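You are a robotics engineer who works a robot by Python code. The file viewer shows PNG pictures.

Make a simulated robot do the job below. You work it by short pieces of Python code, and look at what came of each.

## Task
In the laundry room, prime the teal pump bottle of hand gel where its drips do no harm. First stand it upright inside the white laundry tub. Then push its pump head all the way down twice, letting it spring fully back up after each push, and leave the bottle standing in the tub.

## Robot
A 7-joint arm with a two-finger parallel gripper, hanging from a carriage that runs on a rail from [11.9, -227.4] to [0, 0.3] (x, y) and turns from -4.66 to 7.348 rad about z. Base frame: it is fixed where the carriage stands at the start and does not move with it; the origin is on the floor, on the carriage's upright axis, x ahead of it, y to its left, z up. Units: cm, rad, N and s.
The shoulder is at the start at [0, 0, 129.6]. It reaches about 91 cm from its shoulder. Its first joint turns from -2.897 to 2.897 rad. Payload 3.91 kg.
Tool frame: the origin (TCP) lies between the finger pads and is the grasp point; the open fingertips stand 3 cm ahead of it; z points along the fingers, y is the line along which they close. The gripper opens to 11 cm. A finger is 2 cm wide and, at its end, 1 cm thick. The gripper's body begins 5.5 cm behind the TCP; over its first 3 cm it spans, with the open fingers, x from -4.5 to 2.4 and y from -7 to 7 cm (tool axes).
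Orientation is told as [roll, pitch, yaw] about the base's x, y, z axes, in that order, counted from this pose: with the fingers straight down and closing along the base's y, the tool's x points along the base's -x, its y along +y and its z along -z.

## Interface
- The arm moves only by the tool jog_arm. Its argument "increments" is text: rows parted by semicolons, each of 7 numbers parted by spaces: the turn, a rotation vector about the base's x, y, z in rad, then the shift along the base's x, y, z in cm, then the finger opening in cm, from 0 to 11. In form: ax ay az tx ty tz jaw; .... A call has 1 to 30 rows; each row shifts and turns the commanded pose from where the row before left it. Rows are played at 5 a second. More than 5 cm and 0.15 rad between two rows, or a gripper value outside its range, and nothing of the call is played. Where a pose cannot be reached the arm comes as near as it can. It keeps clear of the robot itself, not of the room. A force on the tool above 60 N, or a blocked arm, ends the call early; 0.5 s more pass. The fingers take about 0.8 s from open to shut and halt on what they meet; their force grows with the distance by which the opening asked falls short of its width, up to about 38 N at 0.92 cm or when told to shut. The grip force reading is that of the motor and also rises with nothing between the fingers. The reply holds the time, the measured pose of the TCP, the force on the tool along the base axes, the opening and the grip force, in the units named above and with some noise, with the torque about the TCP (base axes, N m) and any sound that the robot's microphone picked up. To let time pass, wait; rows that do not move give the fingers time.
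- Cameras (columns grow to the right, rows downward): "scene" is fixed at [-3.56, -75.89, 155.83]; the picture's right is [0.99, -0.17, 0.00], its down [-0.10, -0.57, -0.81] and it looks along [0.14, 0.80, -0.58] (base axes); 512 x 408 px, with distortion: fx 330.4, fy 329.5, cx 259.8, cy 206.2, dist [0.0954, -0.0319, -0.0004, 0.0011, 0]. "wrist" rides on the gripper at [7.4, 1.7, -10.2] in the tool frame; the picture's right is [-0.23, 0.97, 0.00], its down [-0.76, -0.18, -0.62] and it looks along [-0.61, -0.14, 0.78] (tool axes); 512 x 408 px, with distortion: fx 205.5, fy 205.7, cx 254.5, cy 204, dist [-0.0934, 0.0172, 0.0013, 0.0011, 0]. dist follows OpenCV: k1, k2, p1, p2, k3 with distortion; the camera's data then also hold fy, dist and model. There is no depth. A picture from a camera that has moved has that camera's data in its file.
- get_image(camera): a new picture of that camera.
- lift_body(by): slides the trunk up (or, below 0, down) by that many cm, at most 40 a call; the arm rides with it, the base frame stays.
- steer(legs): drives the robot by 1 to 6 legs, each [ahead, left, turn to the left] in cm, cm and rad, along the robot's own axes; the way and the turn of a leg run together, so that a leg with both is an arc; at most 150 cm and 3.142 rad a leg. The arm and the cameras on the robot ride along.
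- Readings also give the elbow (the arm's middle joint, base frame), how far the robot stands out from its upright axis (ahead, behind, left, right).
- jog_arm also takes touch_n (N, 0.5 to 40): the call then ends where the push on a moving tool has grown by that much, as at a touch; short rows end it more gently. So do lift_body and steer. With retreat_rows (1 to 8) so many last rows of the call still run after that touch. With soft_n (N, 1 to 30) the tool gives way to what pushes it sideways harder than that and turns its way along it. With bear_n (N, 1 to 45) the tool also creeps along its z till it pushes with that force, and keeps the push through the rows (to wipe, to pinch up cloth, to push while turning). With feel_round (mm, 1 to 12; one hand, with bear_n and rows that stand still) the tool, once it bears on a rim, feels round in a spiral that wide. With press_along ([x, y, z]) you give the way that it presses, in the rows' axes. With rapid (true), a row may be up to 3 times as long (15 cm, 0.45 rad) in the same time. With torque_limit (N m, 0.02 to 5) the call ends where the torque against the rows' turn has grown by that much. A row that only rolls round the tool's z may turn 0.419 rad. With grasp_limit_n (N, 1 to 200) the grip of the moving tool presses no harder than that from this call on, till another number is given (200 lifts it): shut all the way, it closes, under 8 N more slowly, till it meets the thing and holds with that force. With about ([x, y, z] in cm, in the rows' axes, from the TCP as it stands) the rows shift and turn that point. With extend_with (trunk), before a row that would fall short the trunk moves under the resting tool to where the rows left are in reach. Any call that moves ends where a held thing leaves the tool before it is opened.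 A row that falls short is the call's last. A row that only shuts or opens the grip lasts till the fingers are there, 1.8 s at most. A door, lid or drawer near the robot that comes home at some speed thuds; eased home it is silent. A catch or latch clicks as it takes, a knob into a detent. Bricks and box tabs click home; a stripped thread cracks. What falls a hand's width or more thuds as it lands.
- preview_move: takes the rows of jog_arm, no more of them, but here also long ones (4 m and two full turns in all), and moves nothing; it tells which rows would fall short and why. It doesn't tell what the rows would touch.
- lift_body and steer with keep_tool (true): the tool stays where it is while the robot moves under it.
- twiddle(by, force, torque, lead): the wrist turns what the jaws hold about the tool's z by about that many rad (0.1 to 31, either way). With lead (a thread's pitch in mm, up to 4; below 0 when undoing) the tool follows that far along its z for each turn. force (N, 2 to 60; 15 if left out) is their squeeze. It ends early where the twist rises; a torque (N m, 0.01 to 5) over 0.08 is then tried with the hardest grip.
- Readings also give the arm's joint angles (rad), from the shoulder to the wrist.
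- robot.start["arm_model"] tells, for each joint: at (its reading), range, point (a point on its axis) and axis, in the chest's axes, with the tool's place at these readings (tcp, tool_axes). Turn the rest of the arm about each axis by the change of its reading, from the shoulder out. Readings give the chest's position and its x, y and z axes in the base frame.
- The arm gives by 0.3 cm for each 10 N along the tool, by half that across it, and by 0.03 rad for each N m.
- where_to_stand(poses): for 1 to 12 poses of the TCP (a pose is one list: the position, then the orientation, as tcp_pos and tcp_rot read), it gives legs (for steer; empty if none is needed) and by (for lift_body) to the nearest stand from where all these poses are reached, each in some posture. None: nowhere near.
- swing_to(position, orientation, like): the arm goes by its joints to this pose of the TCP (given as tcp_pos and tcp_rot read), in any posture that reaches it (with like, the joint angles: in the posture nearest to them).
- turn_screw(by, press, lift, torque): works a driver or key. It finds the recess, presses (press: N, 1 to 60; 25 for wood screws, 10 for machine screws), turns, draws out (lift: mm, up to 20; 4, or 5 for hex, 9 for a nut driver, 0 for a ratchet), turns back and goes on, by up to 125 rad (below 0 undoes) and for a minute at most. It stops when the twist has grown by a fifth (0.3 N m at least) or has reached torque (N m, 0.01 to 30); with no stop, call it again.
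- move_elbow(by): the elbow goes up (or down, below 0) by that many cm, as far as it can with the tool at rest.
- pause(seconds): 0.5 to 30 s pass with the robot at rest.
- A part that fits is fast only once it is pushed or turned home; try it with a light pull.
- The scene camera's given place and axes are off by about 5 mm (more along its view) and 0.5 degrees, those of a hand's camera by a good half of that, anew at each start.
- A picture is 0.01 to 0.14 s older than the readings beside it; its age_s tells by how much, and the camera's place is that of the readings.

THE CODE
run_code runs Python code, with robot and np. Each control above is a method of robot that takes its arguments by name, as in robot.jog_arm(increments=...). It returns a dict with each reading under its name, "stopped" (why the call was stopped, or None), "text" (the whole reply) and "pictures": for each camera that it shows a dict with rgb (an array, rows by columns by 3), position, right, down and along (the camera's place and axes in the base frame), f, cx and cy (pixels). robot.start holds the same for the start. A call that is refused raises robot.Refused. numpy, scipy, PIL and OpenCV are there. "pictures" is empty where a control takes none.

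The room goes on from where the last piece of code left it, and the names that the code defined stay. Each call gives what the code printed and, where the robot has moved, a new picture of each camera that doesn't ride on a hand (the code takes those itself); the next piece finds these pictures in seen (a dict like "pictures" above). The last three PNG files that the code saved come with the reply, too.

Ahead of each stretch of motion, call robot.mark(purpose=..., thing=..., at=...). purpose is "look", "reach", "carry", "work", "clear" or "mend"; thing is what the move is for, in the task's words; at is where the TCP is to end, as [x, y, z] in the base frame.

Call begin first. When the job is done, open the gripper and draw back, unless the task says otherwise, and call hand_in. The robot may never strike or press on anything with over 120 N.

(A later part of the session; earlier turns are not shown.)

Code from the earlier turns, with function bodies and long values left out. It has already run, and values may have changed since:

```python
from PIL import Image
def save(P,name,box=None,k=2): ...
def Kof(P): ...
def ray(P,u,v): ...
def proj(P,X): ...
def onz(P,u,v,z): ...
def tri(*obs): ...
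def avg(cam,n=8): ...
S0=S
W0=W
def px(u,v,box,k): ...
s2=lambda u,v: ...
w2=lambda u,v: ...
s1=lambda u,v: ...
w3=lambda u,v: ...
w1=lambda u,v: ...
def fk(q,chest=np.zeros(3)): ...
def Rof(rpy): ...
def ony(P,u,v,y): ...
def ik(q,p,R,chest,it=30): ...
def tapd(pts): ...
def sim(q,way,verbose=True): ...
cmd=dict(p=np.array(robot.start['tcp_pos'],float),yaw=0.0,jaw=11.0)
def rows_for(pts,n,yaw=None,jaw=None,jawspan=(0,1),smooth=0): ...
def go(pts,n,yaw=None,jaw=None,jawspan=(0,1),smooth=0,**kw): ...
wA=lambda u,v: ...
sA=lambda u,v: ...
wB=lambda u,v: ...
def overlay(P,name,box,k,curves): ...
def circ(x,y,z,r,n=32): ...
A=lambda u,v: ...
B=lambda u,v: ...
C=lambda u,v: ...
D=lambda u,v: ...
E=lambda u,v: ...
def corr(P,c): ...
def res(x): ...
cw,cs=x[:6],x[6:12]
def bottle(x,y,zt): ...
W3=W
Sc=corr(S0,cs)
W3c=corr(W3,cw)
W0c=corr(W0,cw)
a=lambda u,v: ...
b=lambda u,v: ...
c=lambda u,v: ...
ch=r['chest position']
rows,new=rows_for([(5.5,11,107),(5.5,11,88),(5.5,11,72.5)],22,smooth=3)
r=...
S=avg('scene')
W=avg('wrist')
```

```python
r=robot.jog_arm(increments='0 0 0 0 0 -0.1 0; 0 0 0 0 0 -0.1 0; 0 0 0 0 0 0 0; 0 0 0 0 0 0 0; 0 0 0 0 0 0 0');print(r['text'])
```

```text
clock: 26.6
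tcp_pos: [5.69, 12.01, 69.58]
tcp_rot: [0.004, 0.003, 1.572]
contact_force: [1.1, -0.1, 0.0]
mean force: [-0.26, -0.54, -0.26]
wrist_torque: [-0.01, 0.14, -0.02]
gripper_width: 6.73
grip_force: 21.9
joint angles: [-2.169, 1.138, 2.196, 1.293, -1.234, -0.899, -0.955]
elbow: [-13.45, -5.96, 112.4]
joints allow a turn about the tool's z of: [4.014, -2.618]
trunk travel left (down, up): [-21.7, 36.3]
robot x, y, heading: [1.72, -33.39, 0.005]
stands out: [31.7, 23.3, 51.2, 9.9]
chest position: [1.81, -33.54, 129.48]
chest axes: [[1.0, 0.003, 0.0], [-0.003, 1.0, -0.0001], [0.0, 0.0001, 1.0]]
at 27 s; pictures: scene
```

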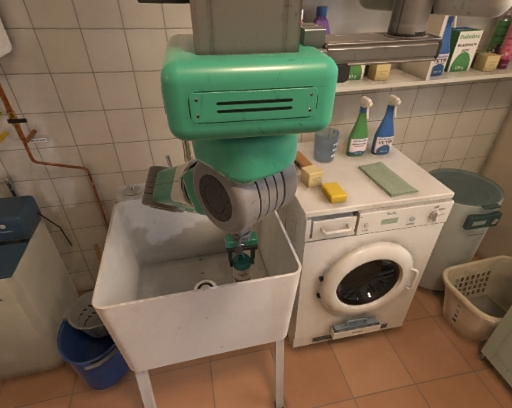

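```python
W5=avg('wrist',16);print(W5['position']-Rof(r['tcp_rot'])@np.array([7.4,1.7,-10.2]))
robot.mark(purpose='clear',thing='teal pump bottle of hand gel',at=[5.6,12,79.4])
seq=[(0,8.4),(0.1,8.4),(.5,8.4),(1.3,8.4),(1.8,8.4),(1.9,7.5),(1.7,6),(1.3,5),(.8,4.4),(.4,3.7),(.1,1.6),(0,0)]
r=robot.jog_arm(increments='; '.join(f'0 0 0 0 0 {d} {j}' for d,j in seq));print(r['text'])
S=avg('scene');W=avg('wrist',16);S6=S;W6=W
print(W6['position']-Rof(r['tcp_rot'])@np.array([7.4,1.7,-10.2]))
def bright(P,g=0.6):
    Q=dict(P);Q['rgb']=(255*(P['rgb']/255.)**g).astype(np.uint8);return Q
overlay(bright(corr(W6,cw)),'a.png',(190,60,320,220),7,bottle(5.6,12,74.65));save(bright(S),'s.png',(205,210,275,290),12)
```

```text
[ 5.65031502 11.82133837 69.64112758]
clock: 31.1
tcp_pos: [5.73, 12.07, 79.53]
tcp_rot: [0.005, 0.003, 1.572]
contact_force: [0.9, -0.3, -1.0]
wrist_torque: [0.02, 0.02, 0.01]
gripper_width: 0.01
grip_force: 0.1
joint angles: [-2.262, 1.323, 2.138, 1.587, -1.269, -1.031, -1.051]
elbow: [-17.63, -5.32, 118.6]
joints allow a turn about the tool's z of: [4.014, -2.618]
trunk travel left (down, up): [-21.7, 36.3]
robot x, y, heading: [1.72, -33.38, 0.005]
stands out: [31.7, 27.3, 51.0, 10.0]
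chest position: [1.8, -33.53, 129.49]
chest axes: [[1.0, 0.003, 0.0], [-0.003, 1.0, 0.0], [0.0, 0.0, 1.0]]
[ 5.50010749 11.91132112 79.48947351]
at 31 s; pictures: scene, a.png, s.png
```

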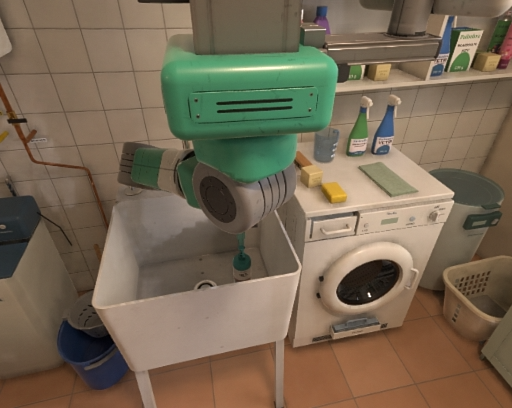

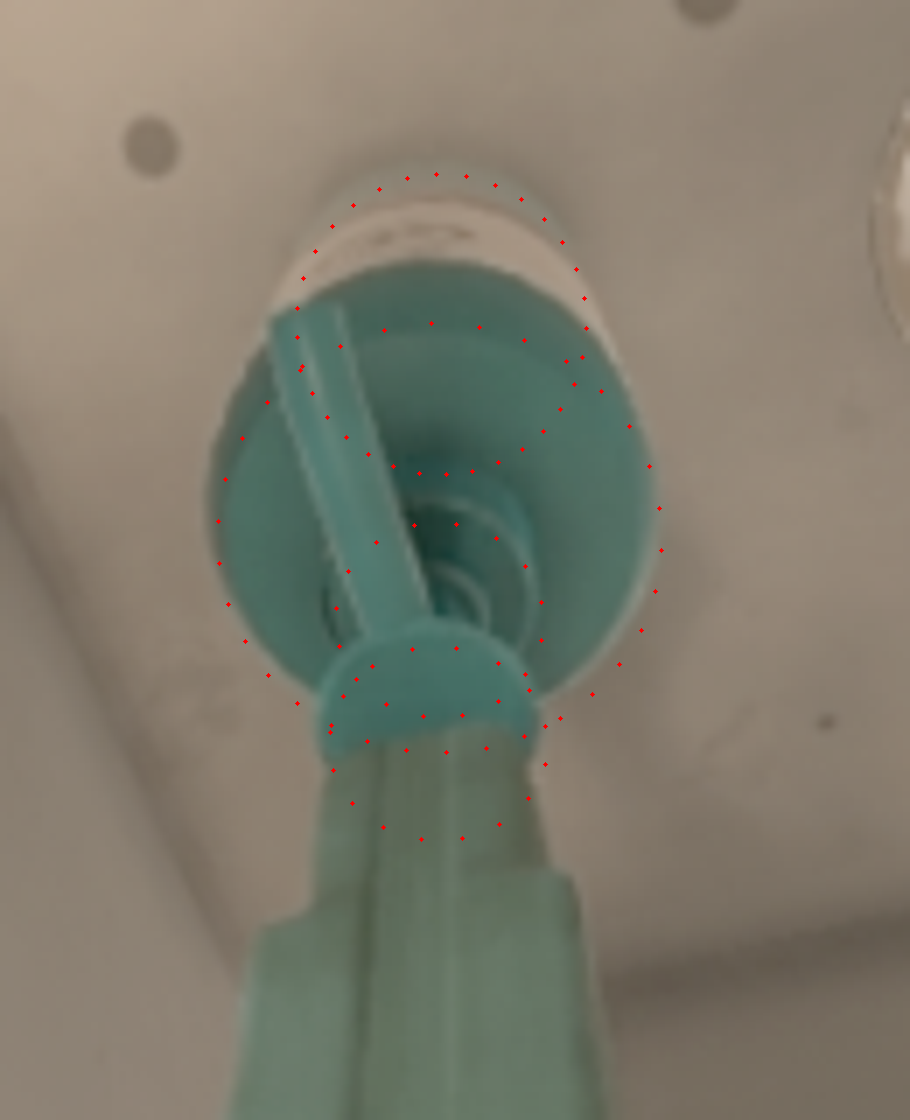

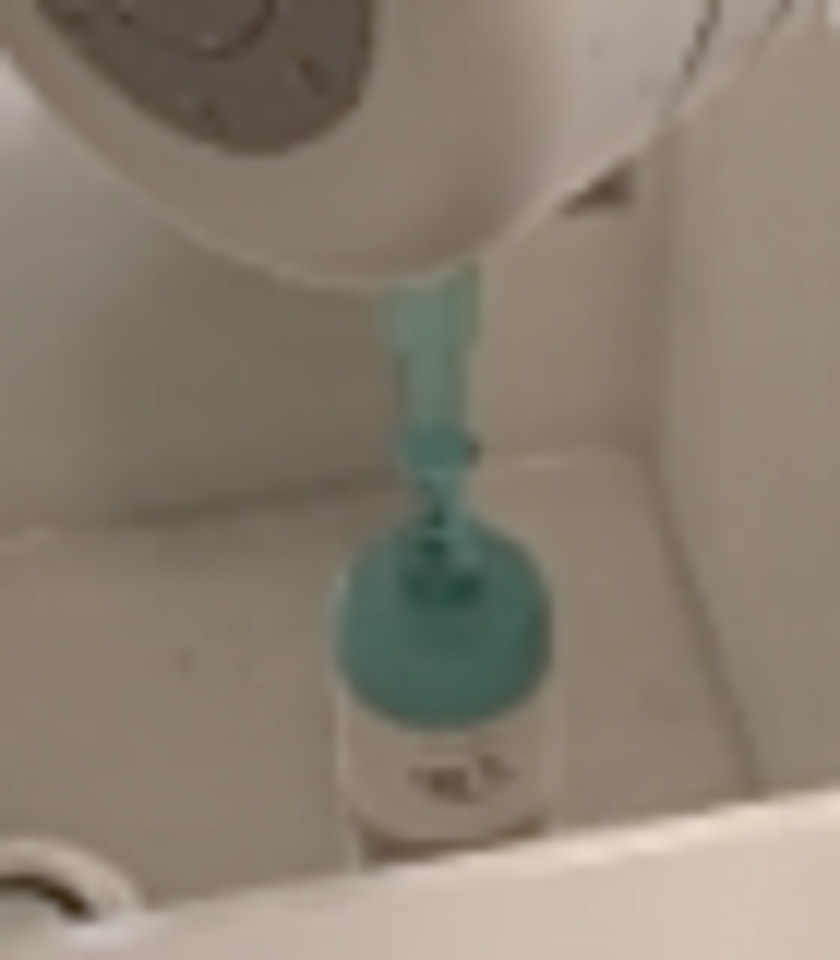

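```python
robot.mark(purpose='work',thing='pump head',at=[5.65,11.75,75.8])
Z='0 0 0 0 0 0 0'
def state(r,tag):
    W=avg('wrist',6);p=W['position']-Rof(r['tcp_rot'])@np.array([7.4,1.7,-10.2])
    print(tag,'tcp',p.round(2),'F',r['contact_force'],r.get('mean force'),'T',r['wrist_torque'],r['stopped'],[l for l in r['text'].split('\n') if 'sound' in l or 'hear' in l]);return W
seq=[(.04,-.06,-.4),(.06,-.08,-.7),(.02,-.04,-.6),(0,0,-.45),(0,0,-.45),(0,0,-.45),(0,0,-.45)]
r=robot.jog_arm(increments='; '.join(f'0 0 0 {a} {b} {c} 0' for a,b,c in seq));depth=3.5
W7=state(r,depth)
save(bright(W7),'a.png',(170,60,340,240),5)
```

```text
3.5 tcp [ 5.56 11.96 76.65] F [0.3, -5.1, 23.6] None T [-0.22, -0.04, 0.0] None []
at 33 s; pictures: scene, a.png
```

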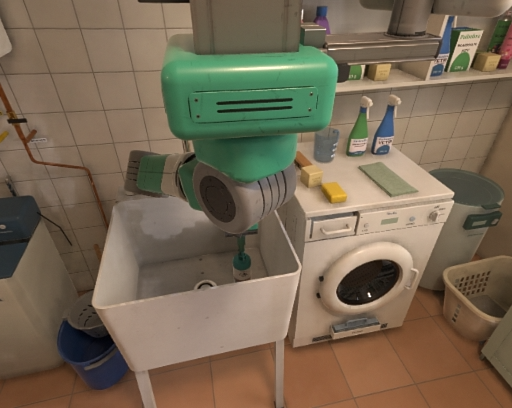

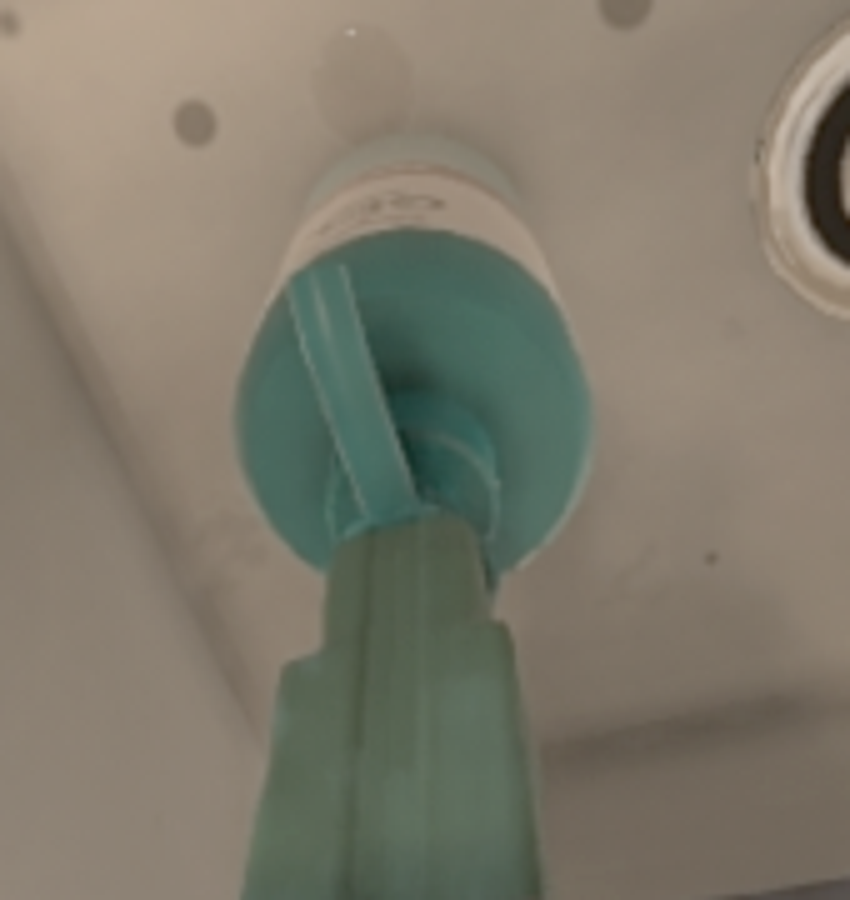

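```python
r=robot.jog_arm(increments='0 0 0 0 -0.1 -0.4 0; 0 0 0 0 -0.05 -0.35 0');depth+=.75
W8=state(r,depth)
save(bright(W8),'a.png',(170,60,340,240),5)
```

```text
4.25 tcp [ 5.58 11.98 76.63] F [-1.9, -8.2, 47.6] None T [-0.36, 0.02, 0.01] None []
at 34 s; pictures: scene, a.png
```

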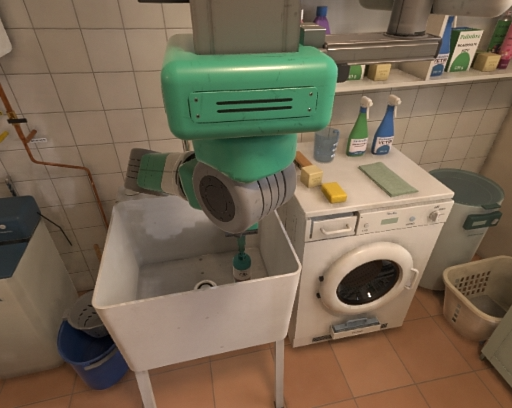

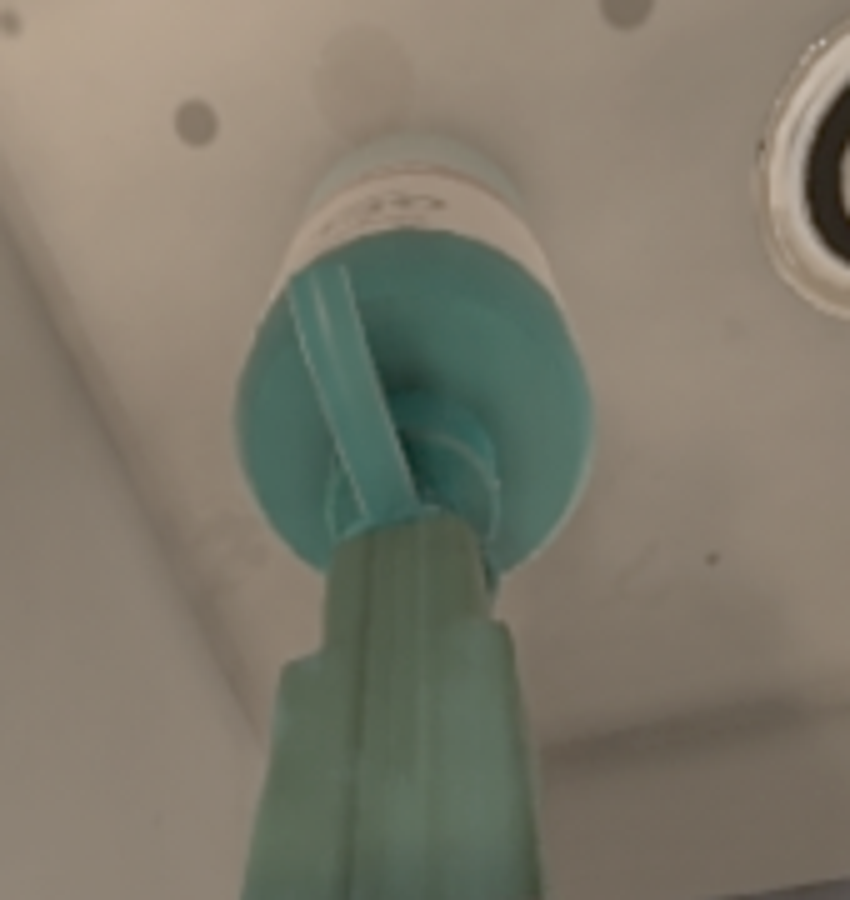

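```python
robot.mark(purpose='work',thing='pump head',at=[5.62,11.7,79.2])
seq=[(0,0,.45),(0,0,.6),(0,.05,.6),(0,.05,.6),(0,0,.7),(0,0,.65),(0,0,.35),(0,0,0),(0,0,0)]
r=robot.jog_arm(increments='; '.join(f'0 0 0 {a} {b} {c} 0' for a,b,c in seq));depth-=3.95
W9=state(r,depth);S9=avg('scene')
def side(Ps,box,k,name):
    ims=[np.array(Image.fromarray(bright(P)['rgb']).crop(box).resize(((box[2]-box[0])*k,(box[3]-box[1])*k),Image.BICUBIC)) for P in Ps]
    Image.fromarray(np.hstack(ims)).save(name)
side([W6,W9],(200,50,305,190),7,'a.png');side([S6,S9],(222,230,262,285),16,'b.png')
```

```text
0.2999999999999998 tcp [ 5.47 11.82 79.15] F [0.3, 0.1, -0.5] [0.29, -0.38, 0.3] T [-0.01, -0.01, -0.03] None []
at 36 s; pictures: scene, a.png, b.png
```

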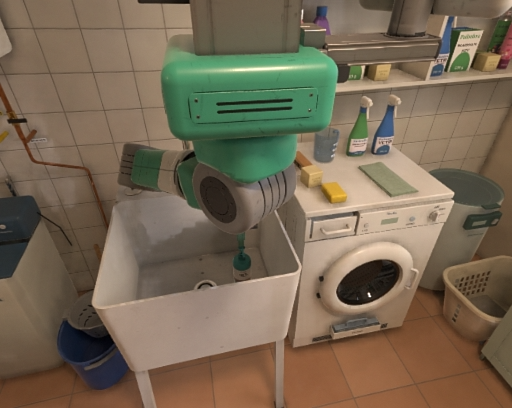

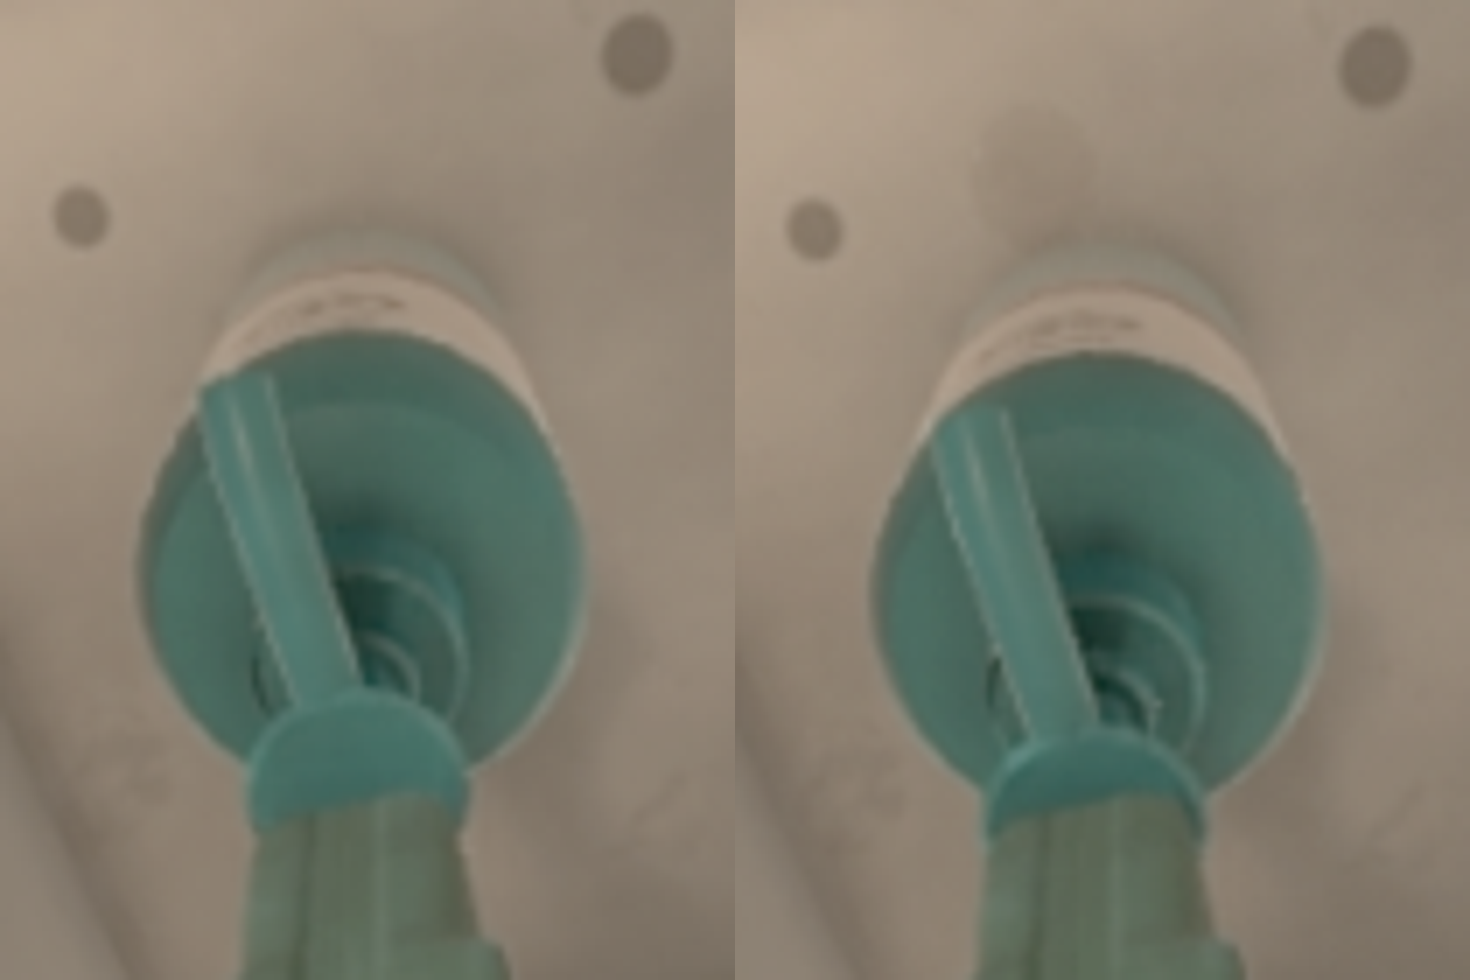

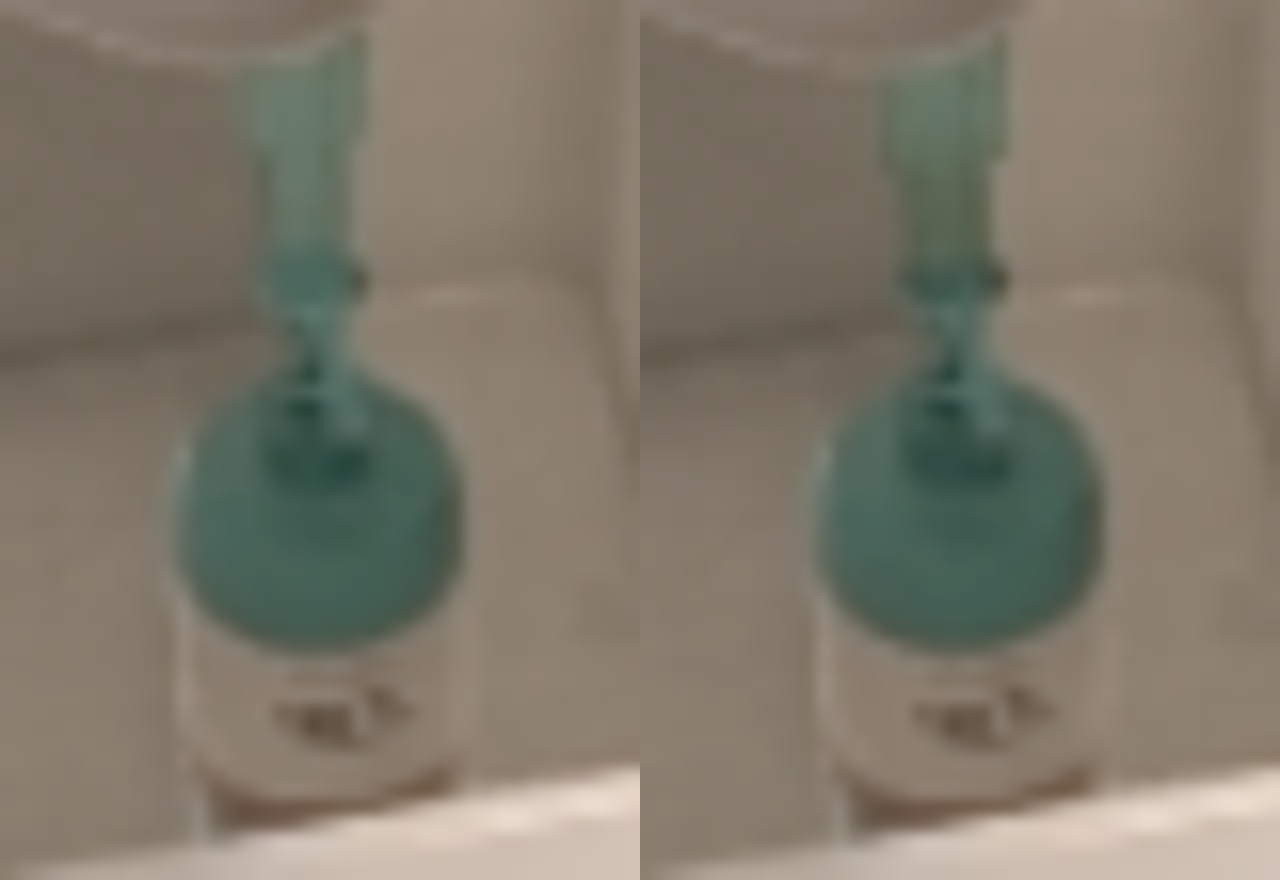

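```python
robot.mark(purpose='work',thing='pump head',at=[5.6,11.9,76.6])
seq=[(0,0,-.35),(0,0,-.55),(0,0,-.5),(0,-.04,-.45),(0,-.04,-.45),(0,-.04,-.45),(0,-.04,-.45),(0,-.04,-.3),(0,0,0),(0,0,0)]
r=robot.jog_arm(increments='; '.join(f'0 0 0 {a} {b} {c} 0' for a,b,c in seq));depth+=3.5
W10=state(r,depth);S10=avg('scene')
side([W8,W10],(200,55,305,195),7,'a.png');side([S9,S10],(222,230,262,285),16,'b.png')
```

```text
3.8 tcp [ 5.55 11.84 76.73] F [-0.8, -5.3, 31.8] [-0.64, -4.5, 31.6] T [-0.15, 0.02, -0.06] None []
at 38 s; pictures: scene, a.png, b.png
```

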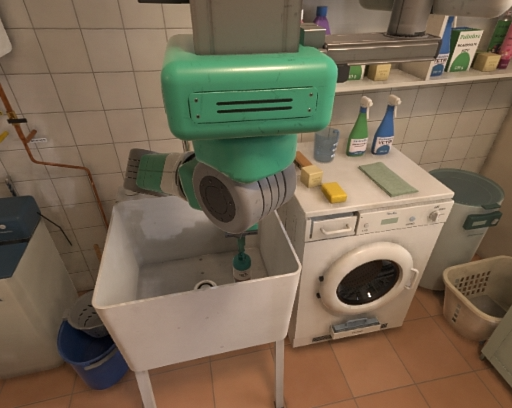

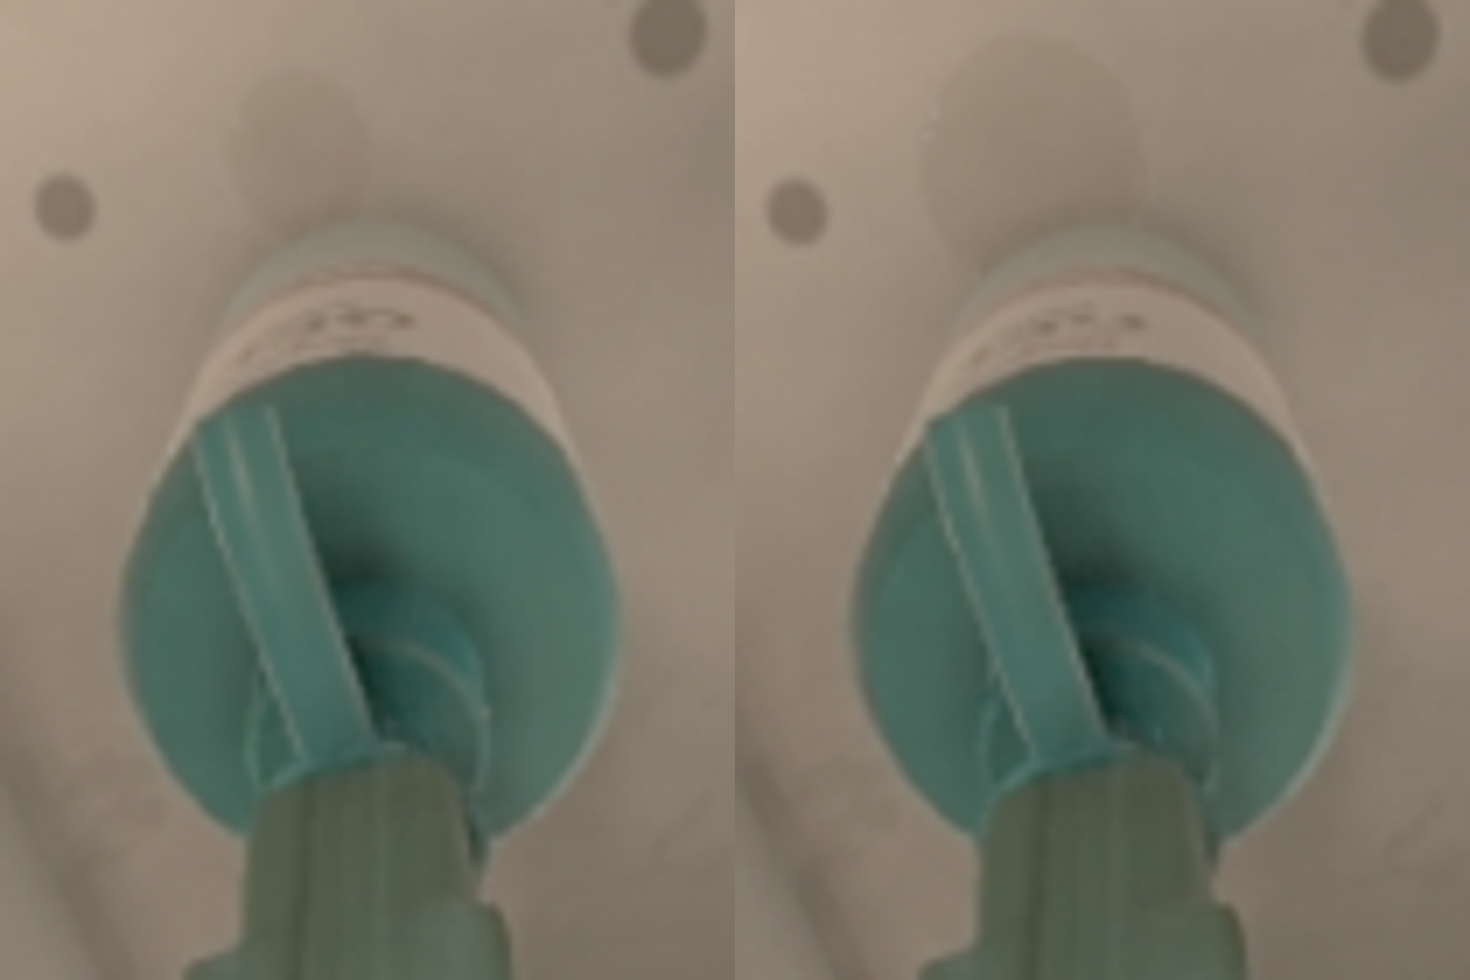

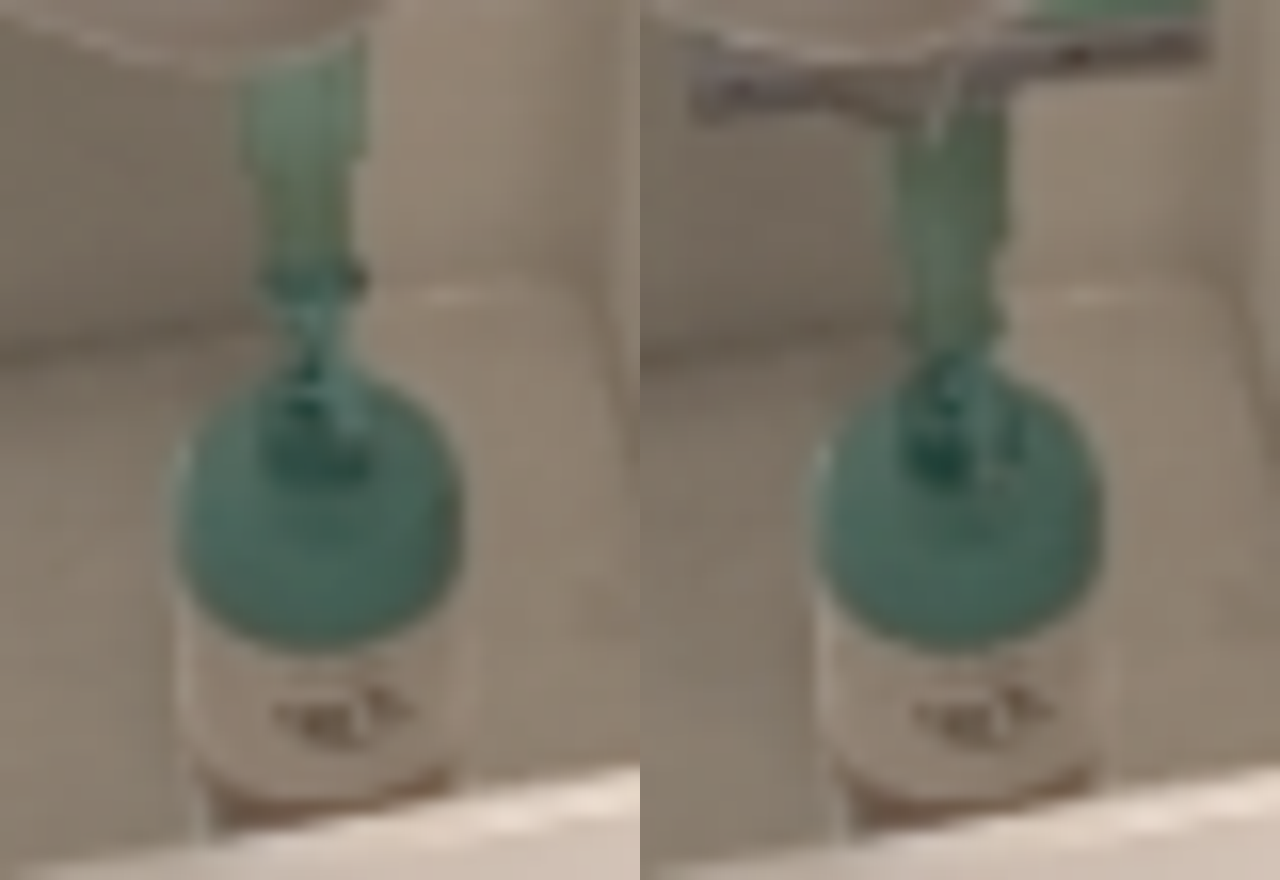

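```python
robot.mark(purpose='clear',thing='pump head',at=[5.6,11.6,97.7])
seq=[(0,.45,0),(.05,.6,0),(.05,.6,0),(.05,.7,0),(0,.9,0),(0,1.5,0),(0,2.3,0),(0,3,2),(0,3.3,4.5),(0,3.2,7),(0,2.6,9.5),(0,1.7,11),(0,.9,11),(0,.3,11)]
r=robot.jog_arm(increments='; '.join(f'0 0 0 0 {b} {c} {j}' for b,c,j in seq));print(r['text'])
W11=avg('wrist');S11=avg('scene')
save(bright(W11,.8),'a.png',k=2);side([S6,S11],(222,230,262,285),16,'b.png');side([S0,S11],(285,85,460,225),4,'c.png')
```

```text
clock: 41.1
tcp_pos: [5.7, 11.63, 97.53]
tcp_rot: [0.001, 0.002, 1.572]
contact_force: [0.2, 0.0, -0.1]
wrist_torque: [-0.02, 0.01, 0.01]
gripper_width: 11.01
grip_force: 0.0
joint angles: [-2.372, 1.625, 1.913, 1.901, -1.513, -1.232, -1.098]
elbow: [-21.44, -6.09, 129.8]
joints allow a turn about the tool's z of: [4.014, -1.92]
trunk travel left (down, up): [-21.7, 36.3]
robot x, y, heading: [1.72, -33.38, 0.005]
stands out: [31.7, 30.9, 50.5, 10.0]
chest position: [1.79, -33.59, 129.04]
chest axes: [[1.0, 0.003, 0.0], [-0.003, 1.0, 0.0001], [0.0, -0.0001, 1.0]]
at 41 s; pictures: scene, a.png, b.png, c.png
```

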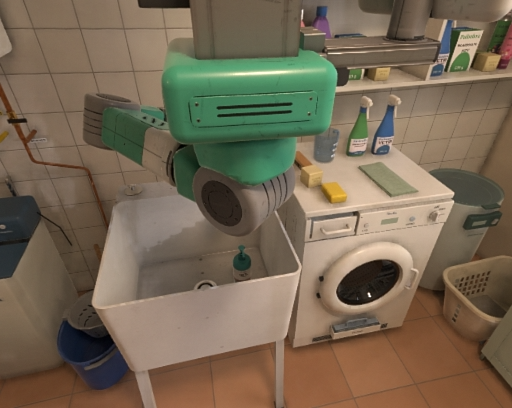

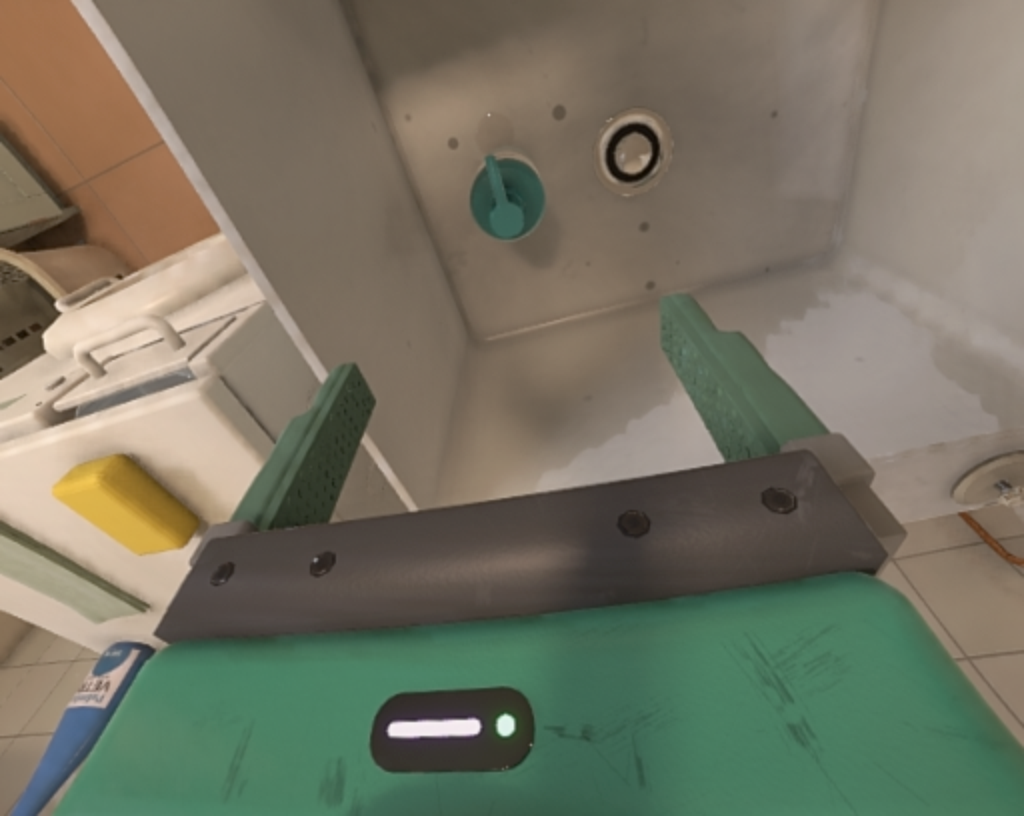

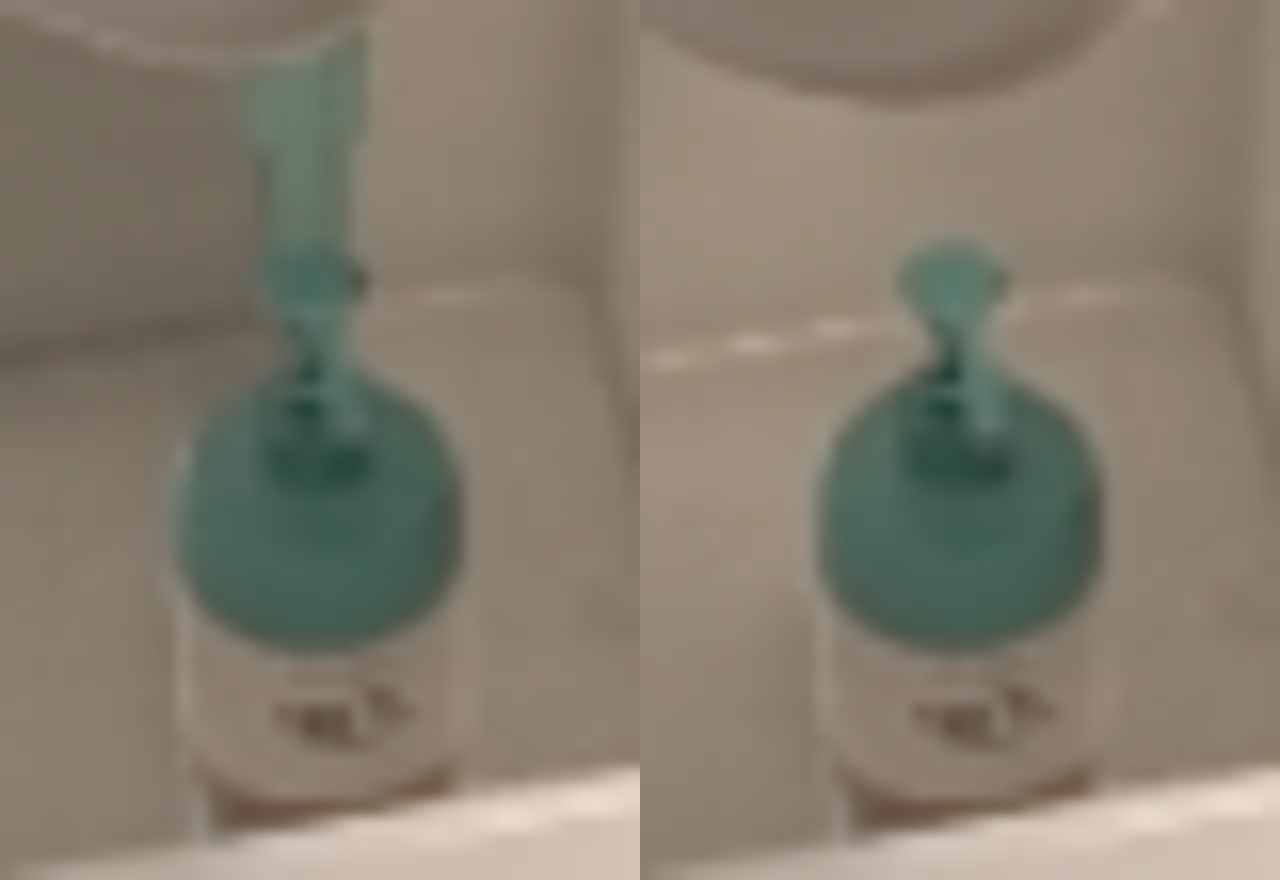

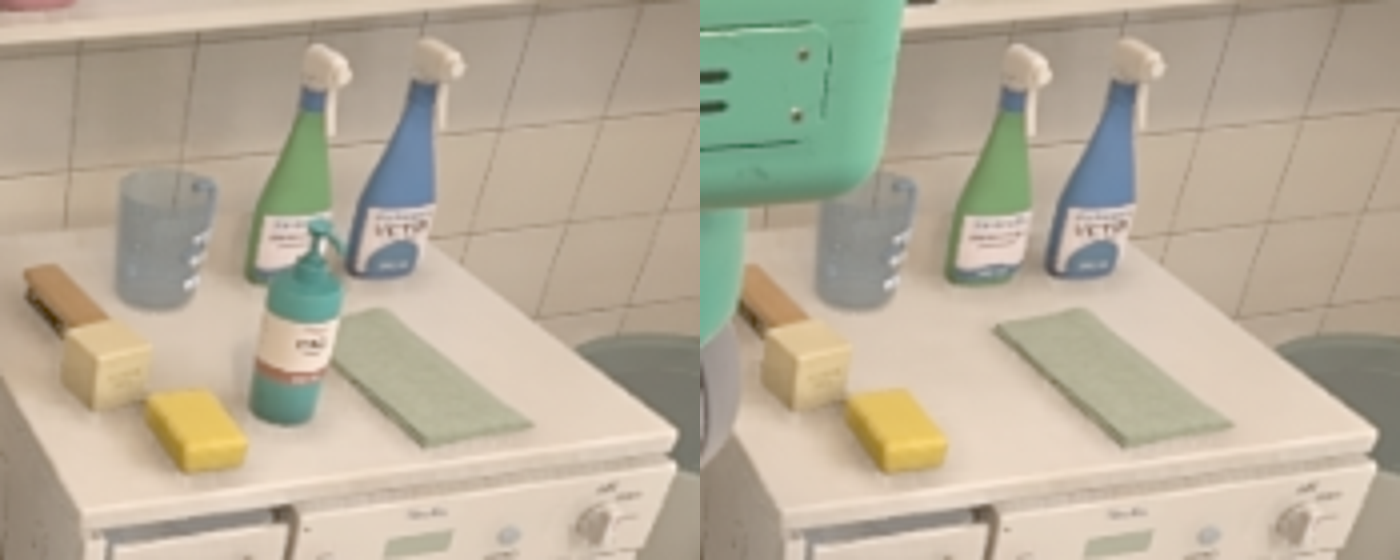

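Request:
hand_in()

```text
Handed in.
```

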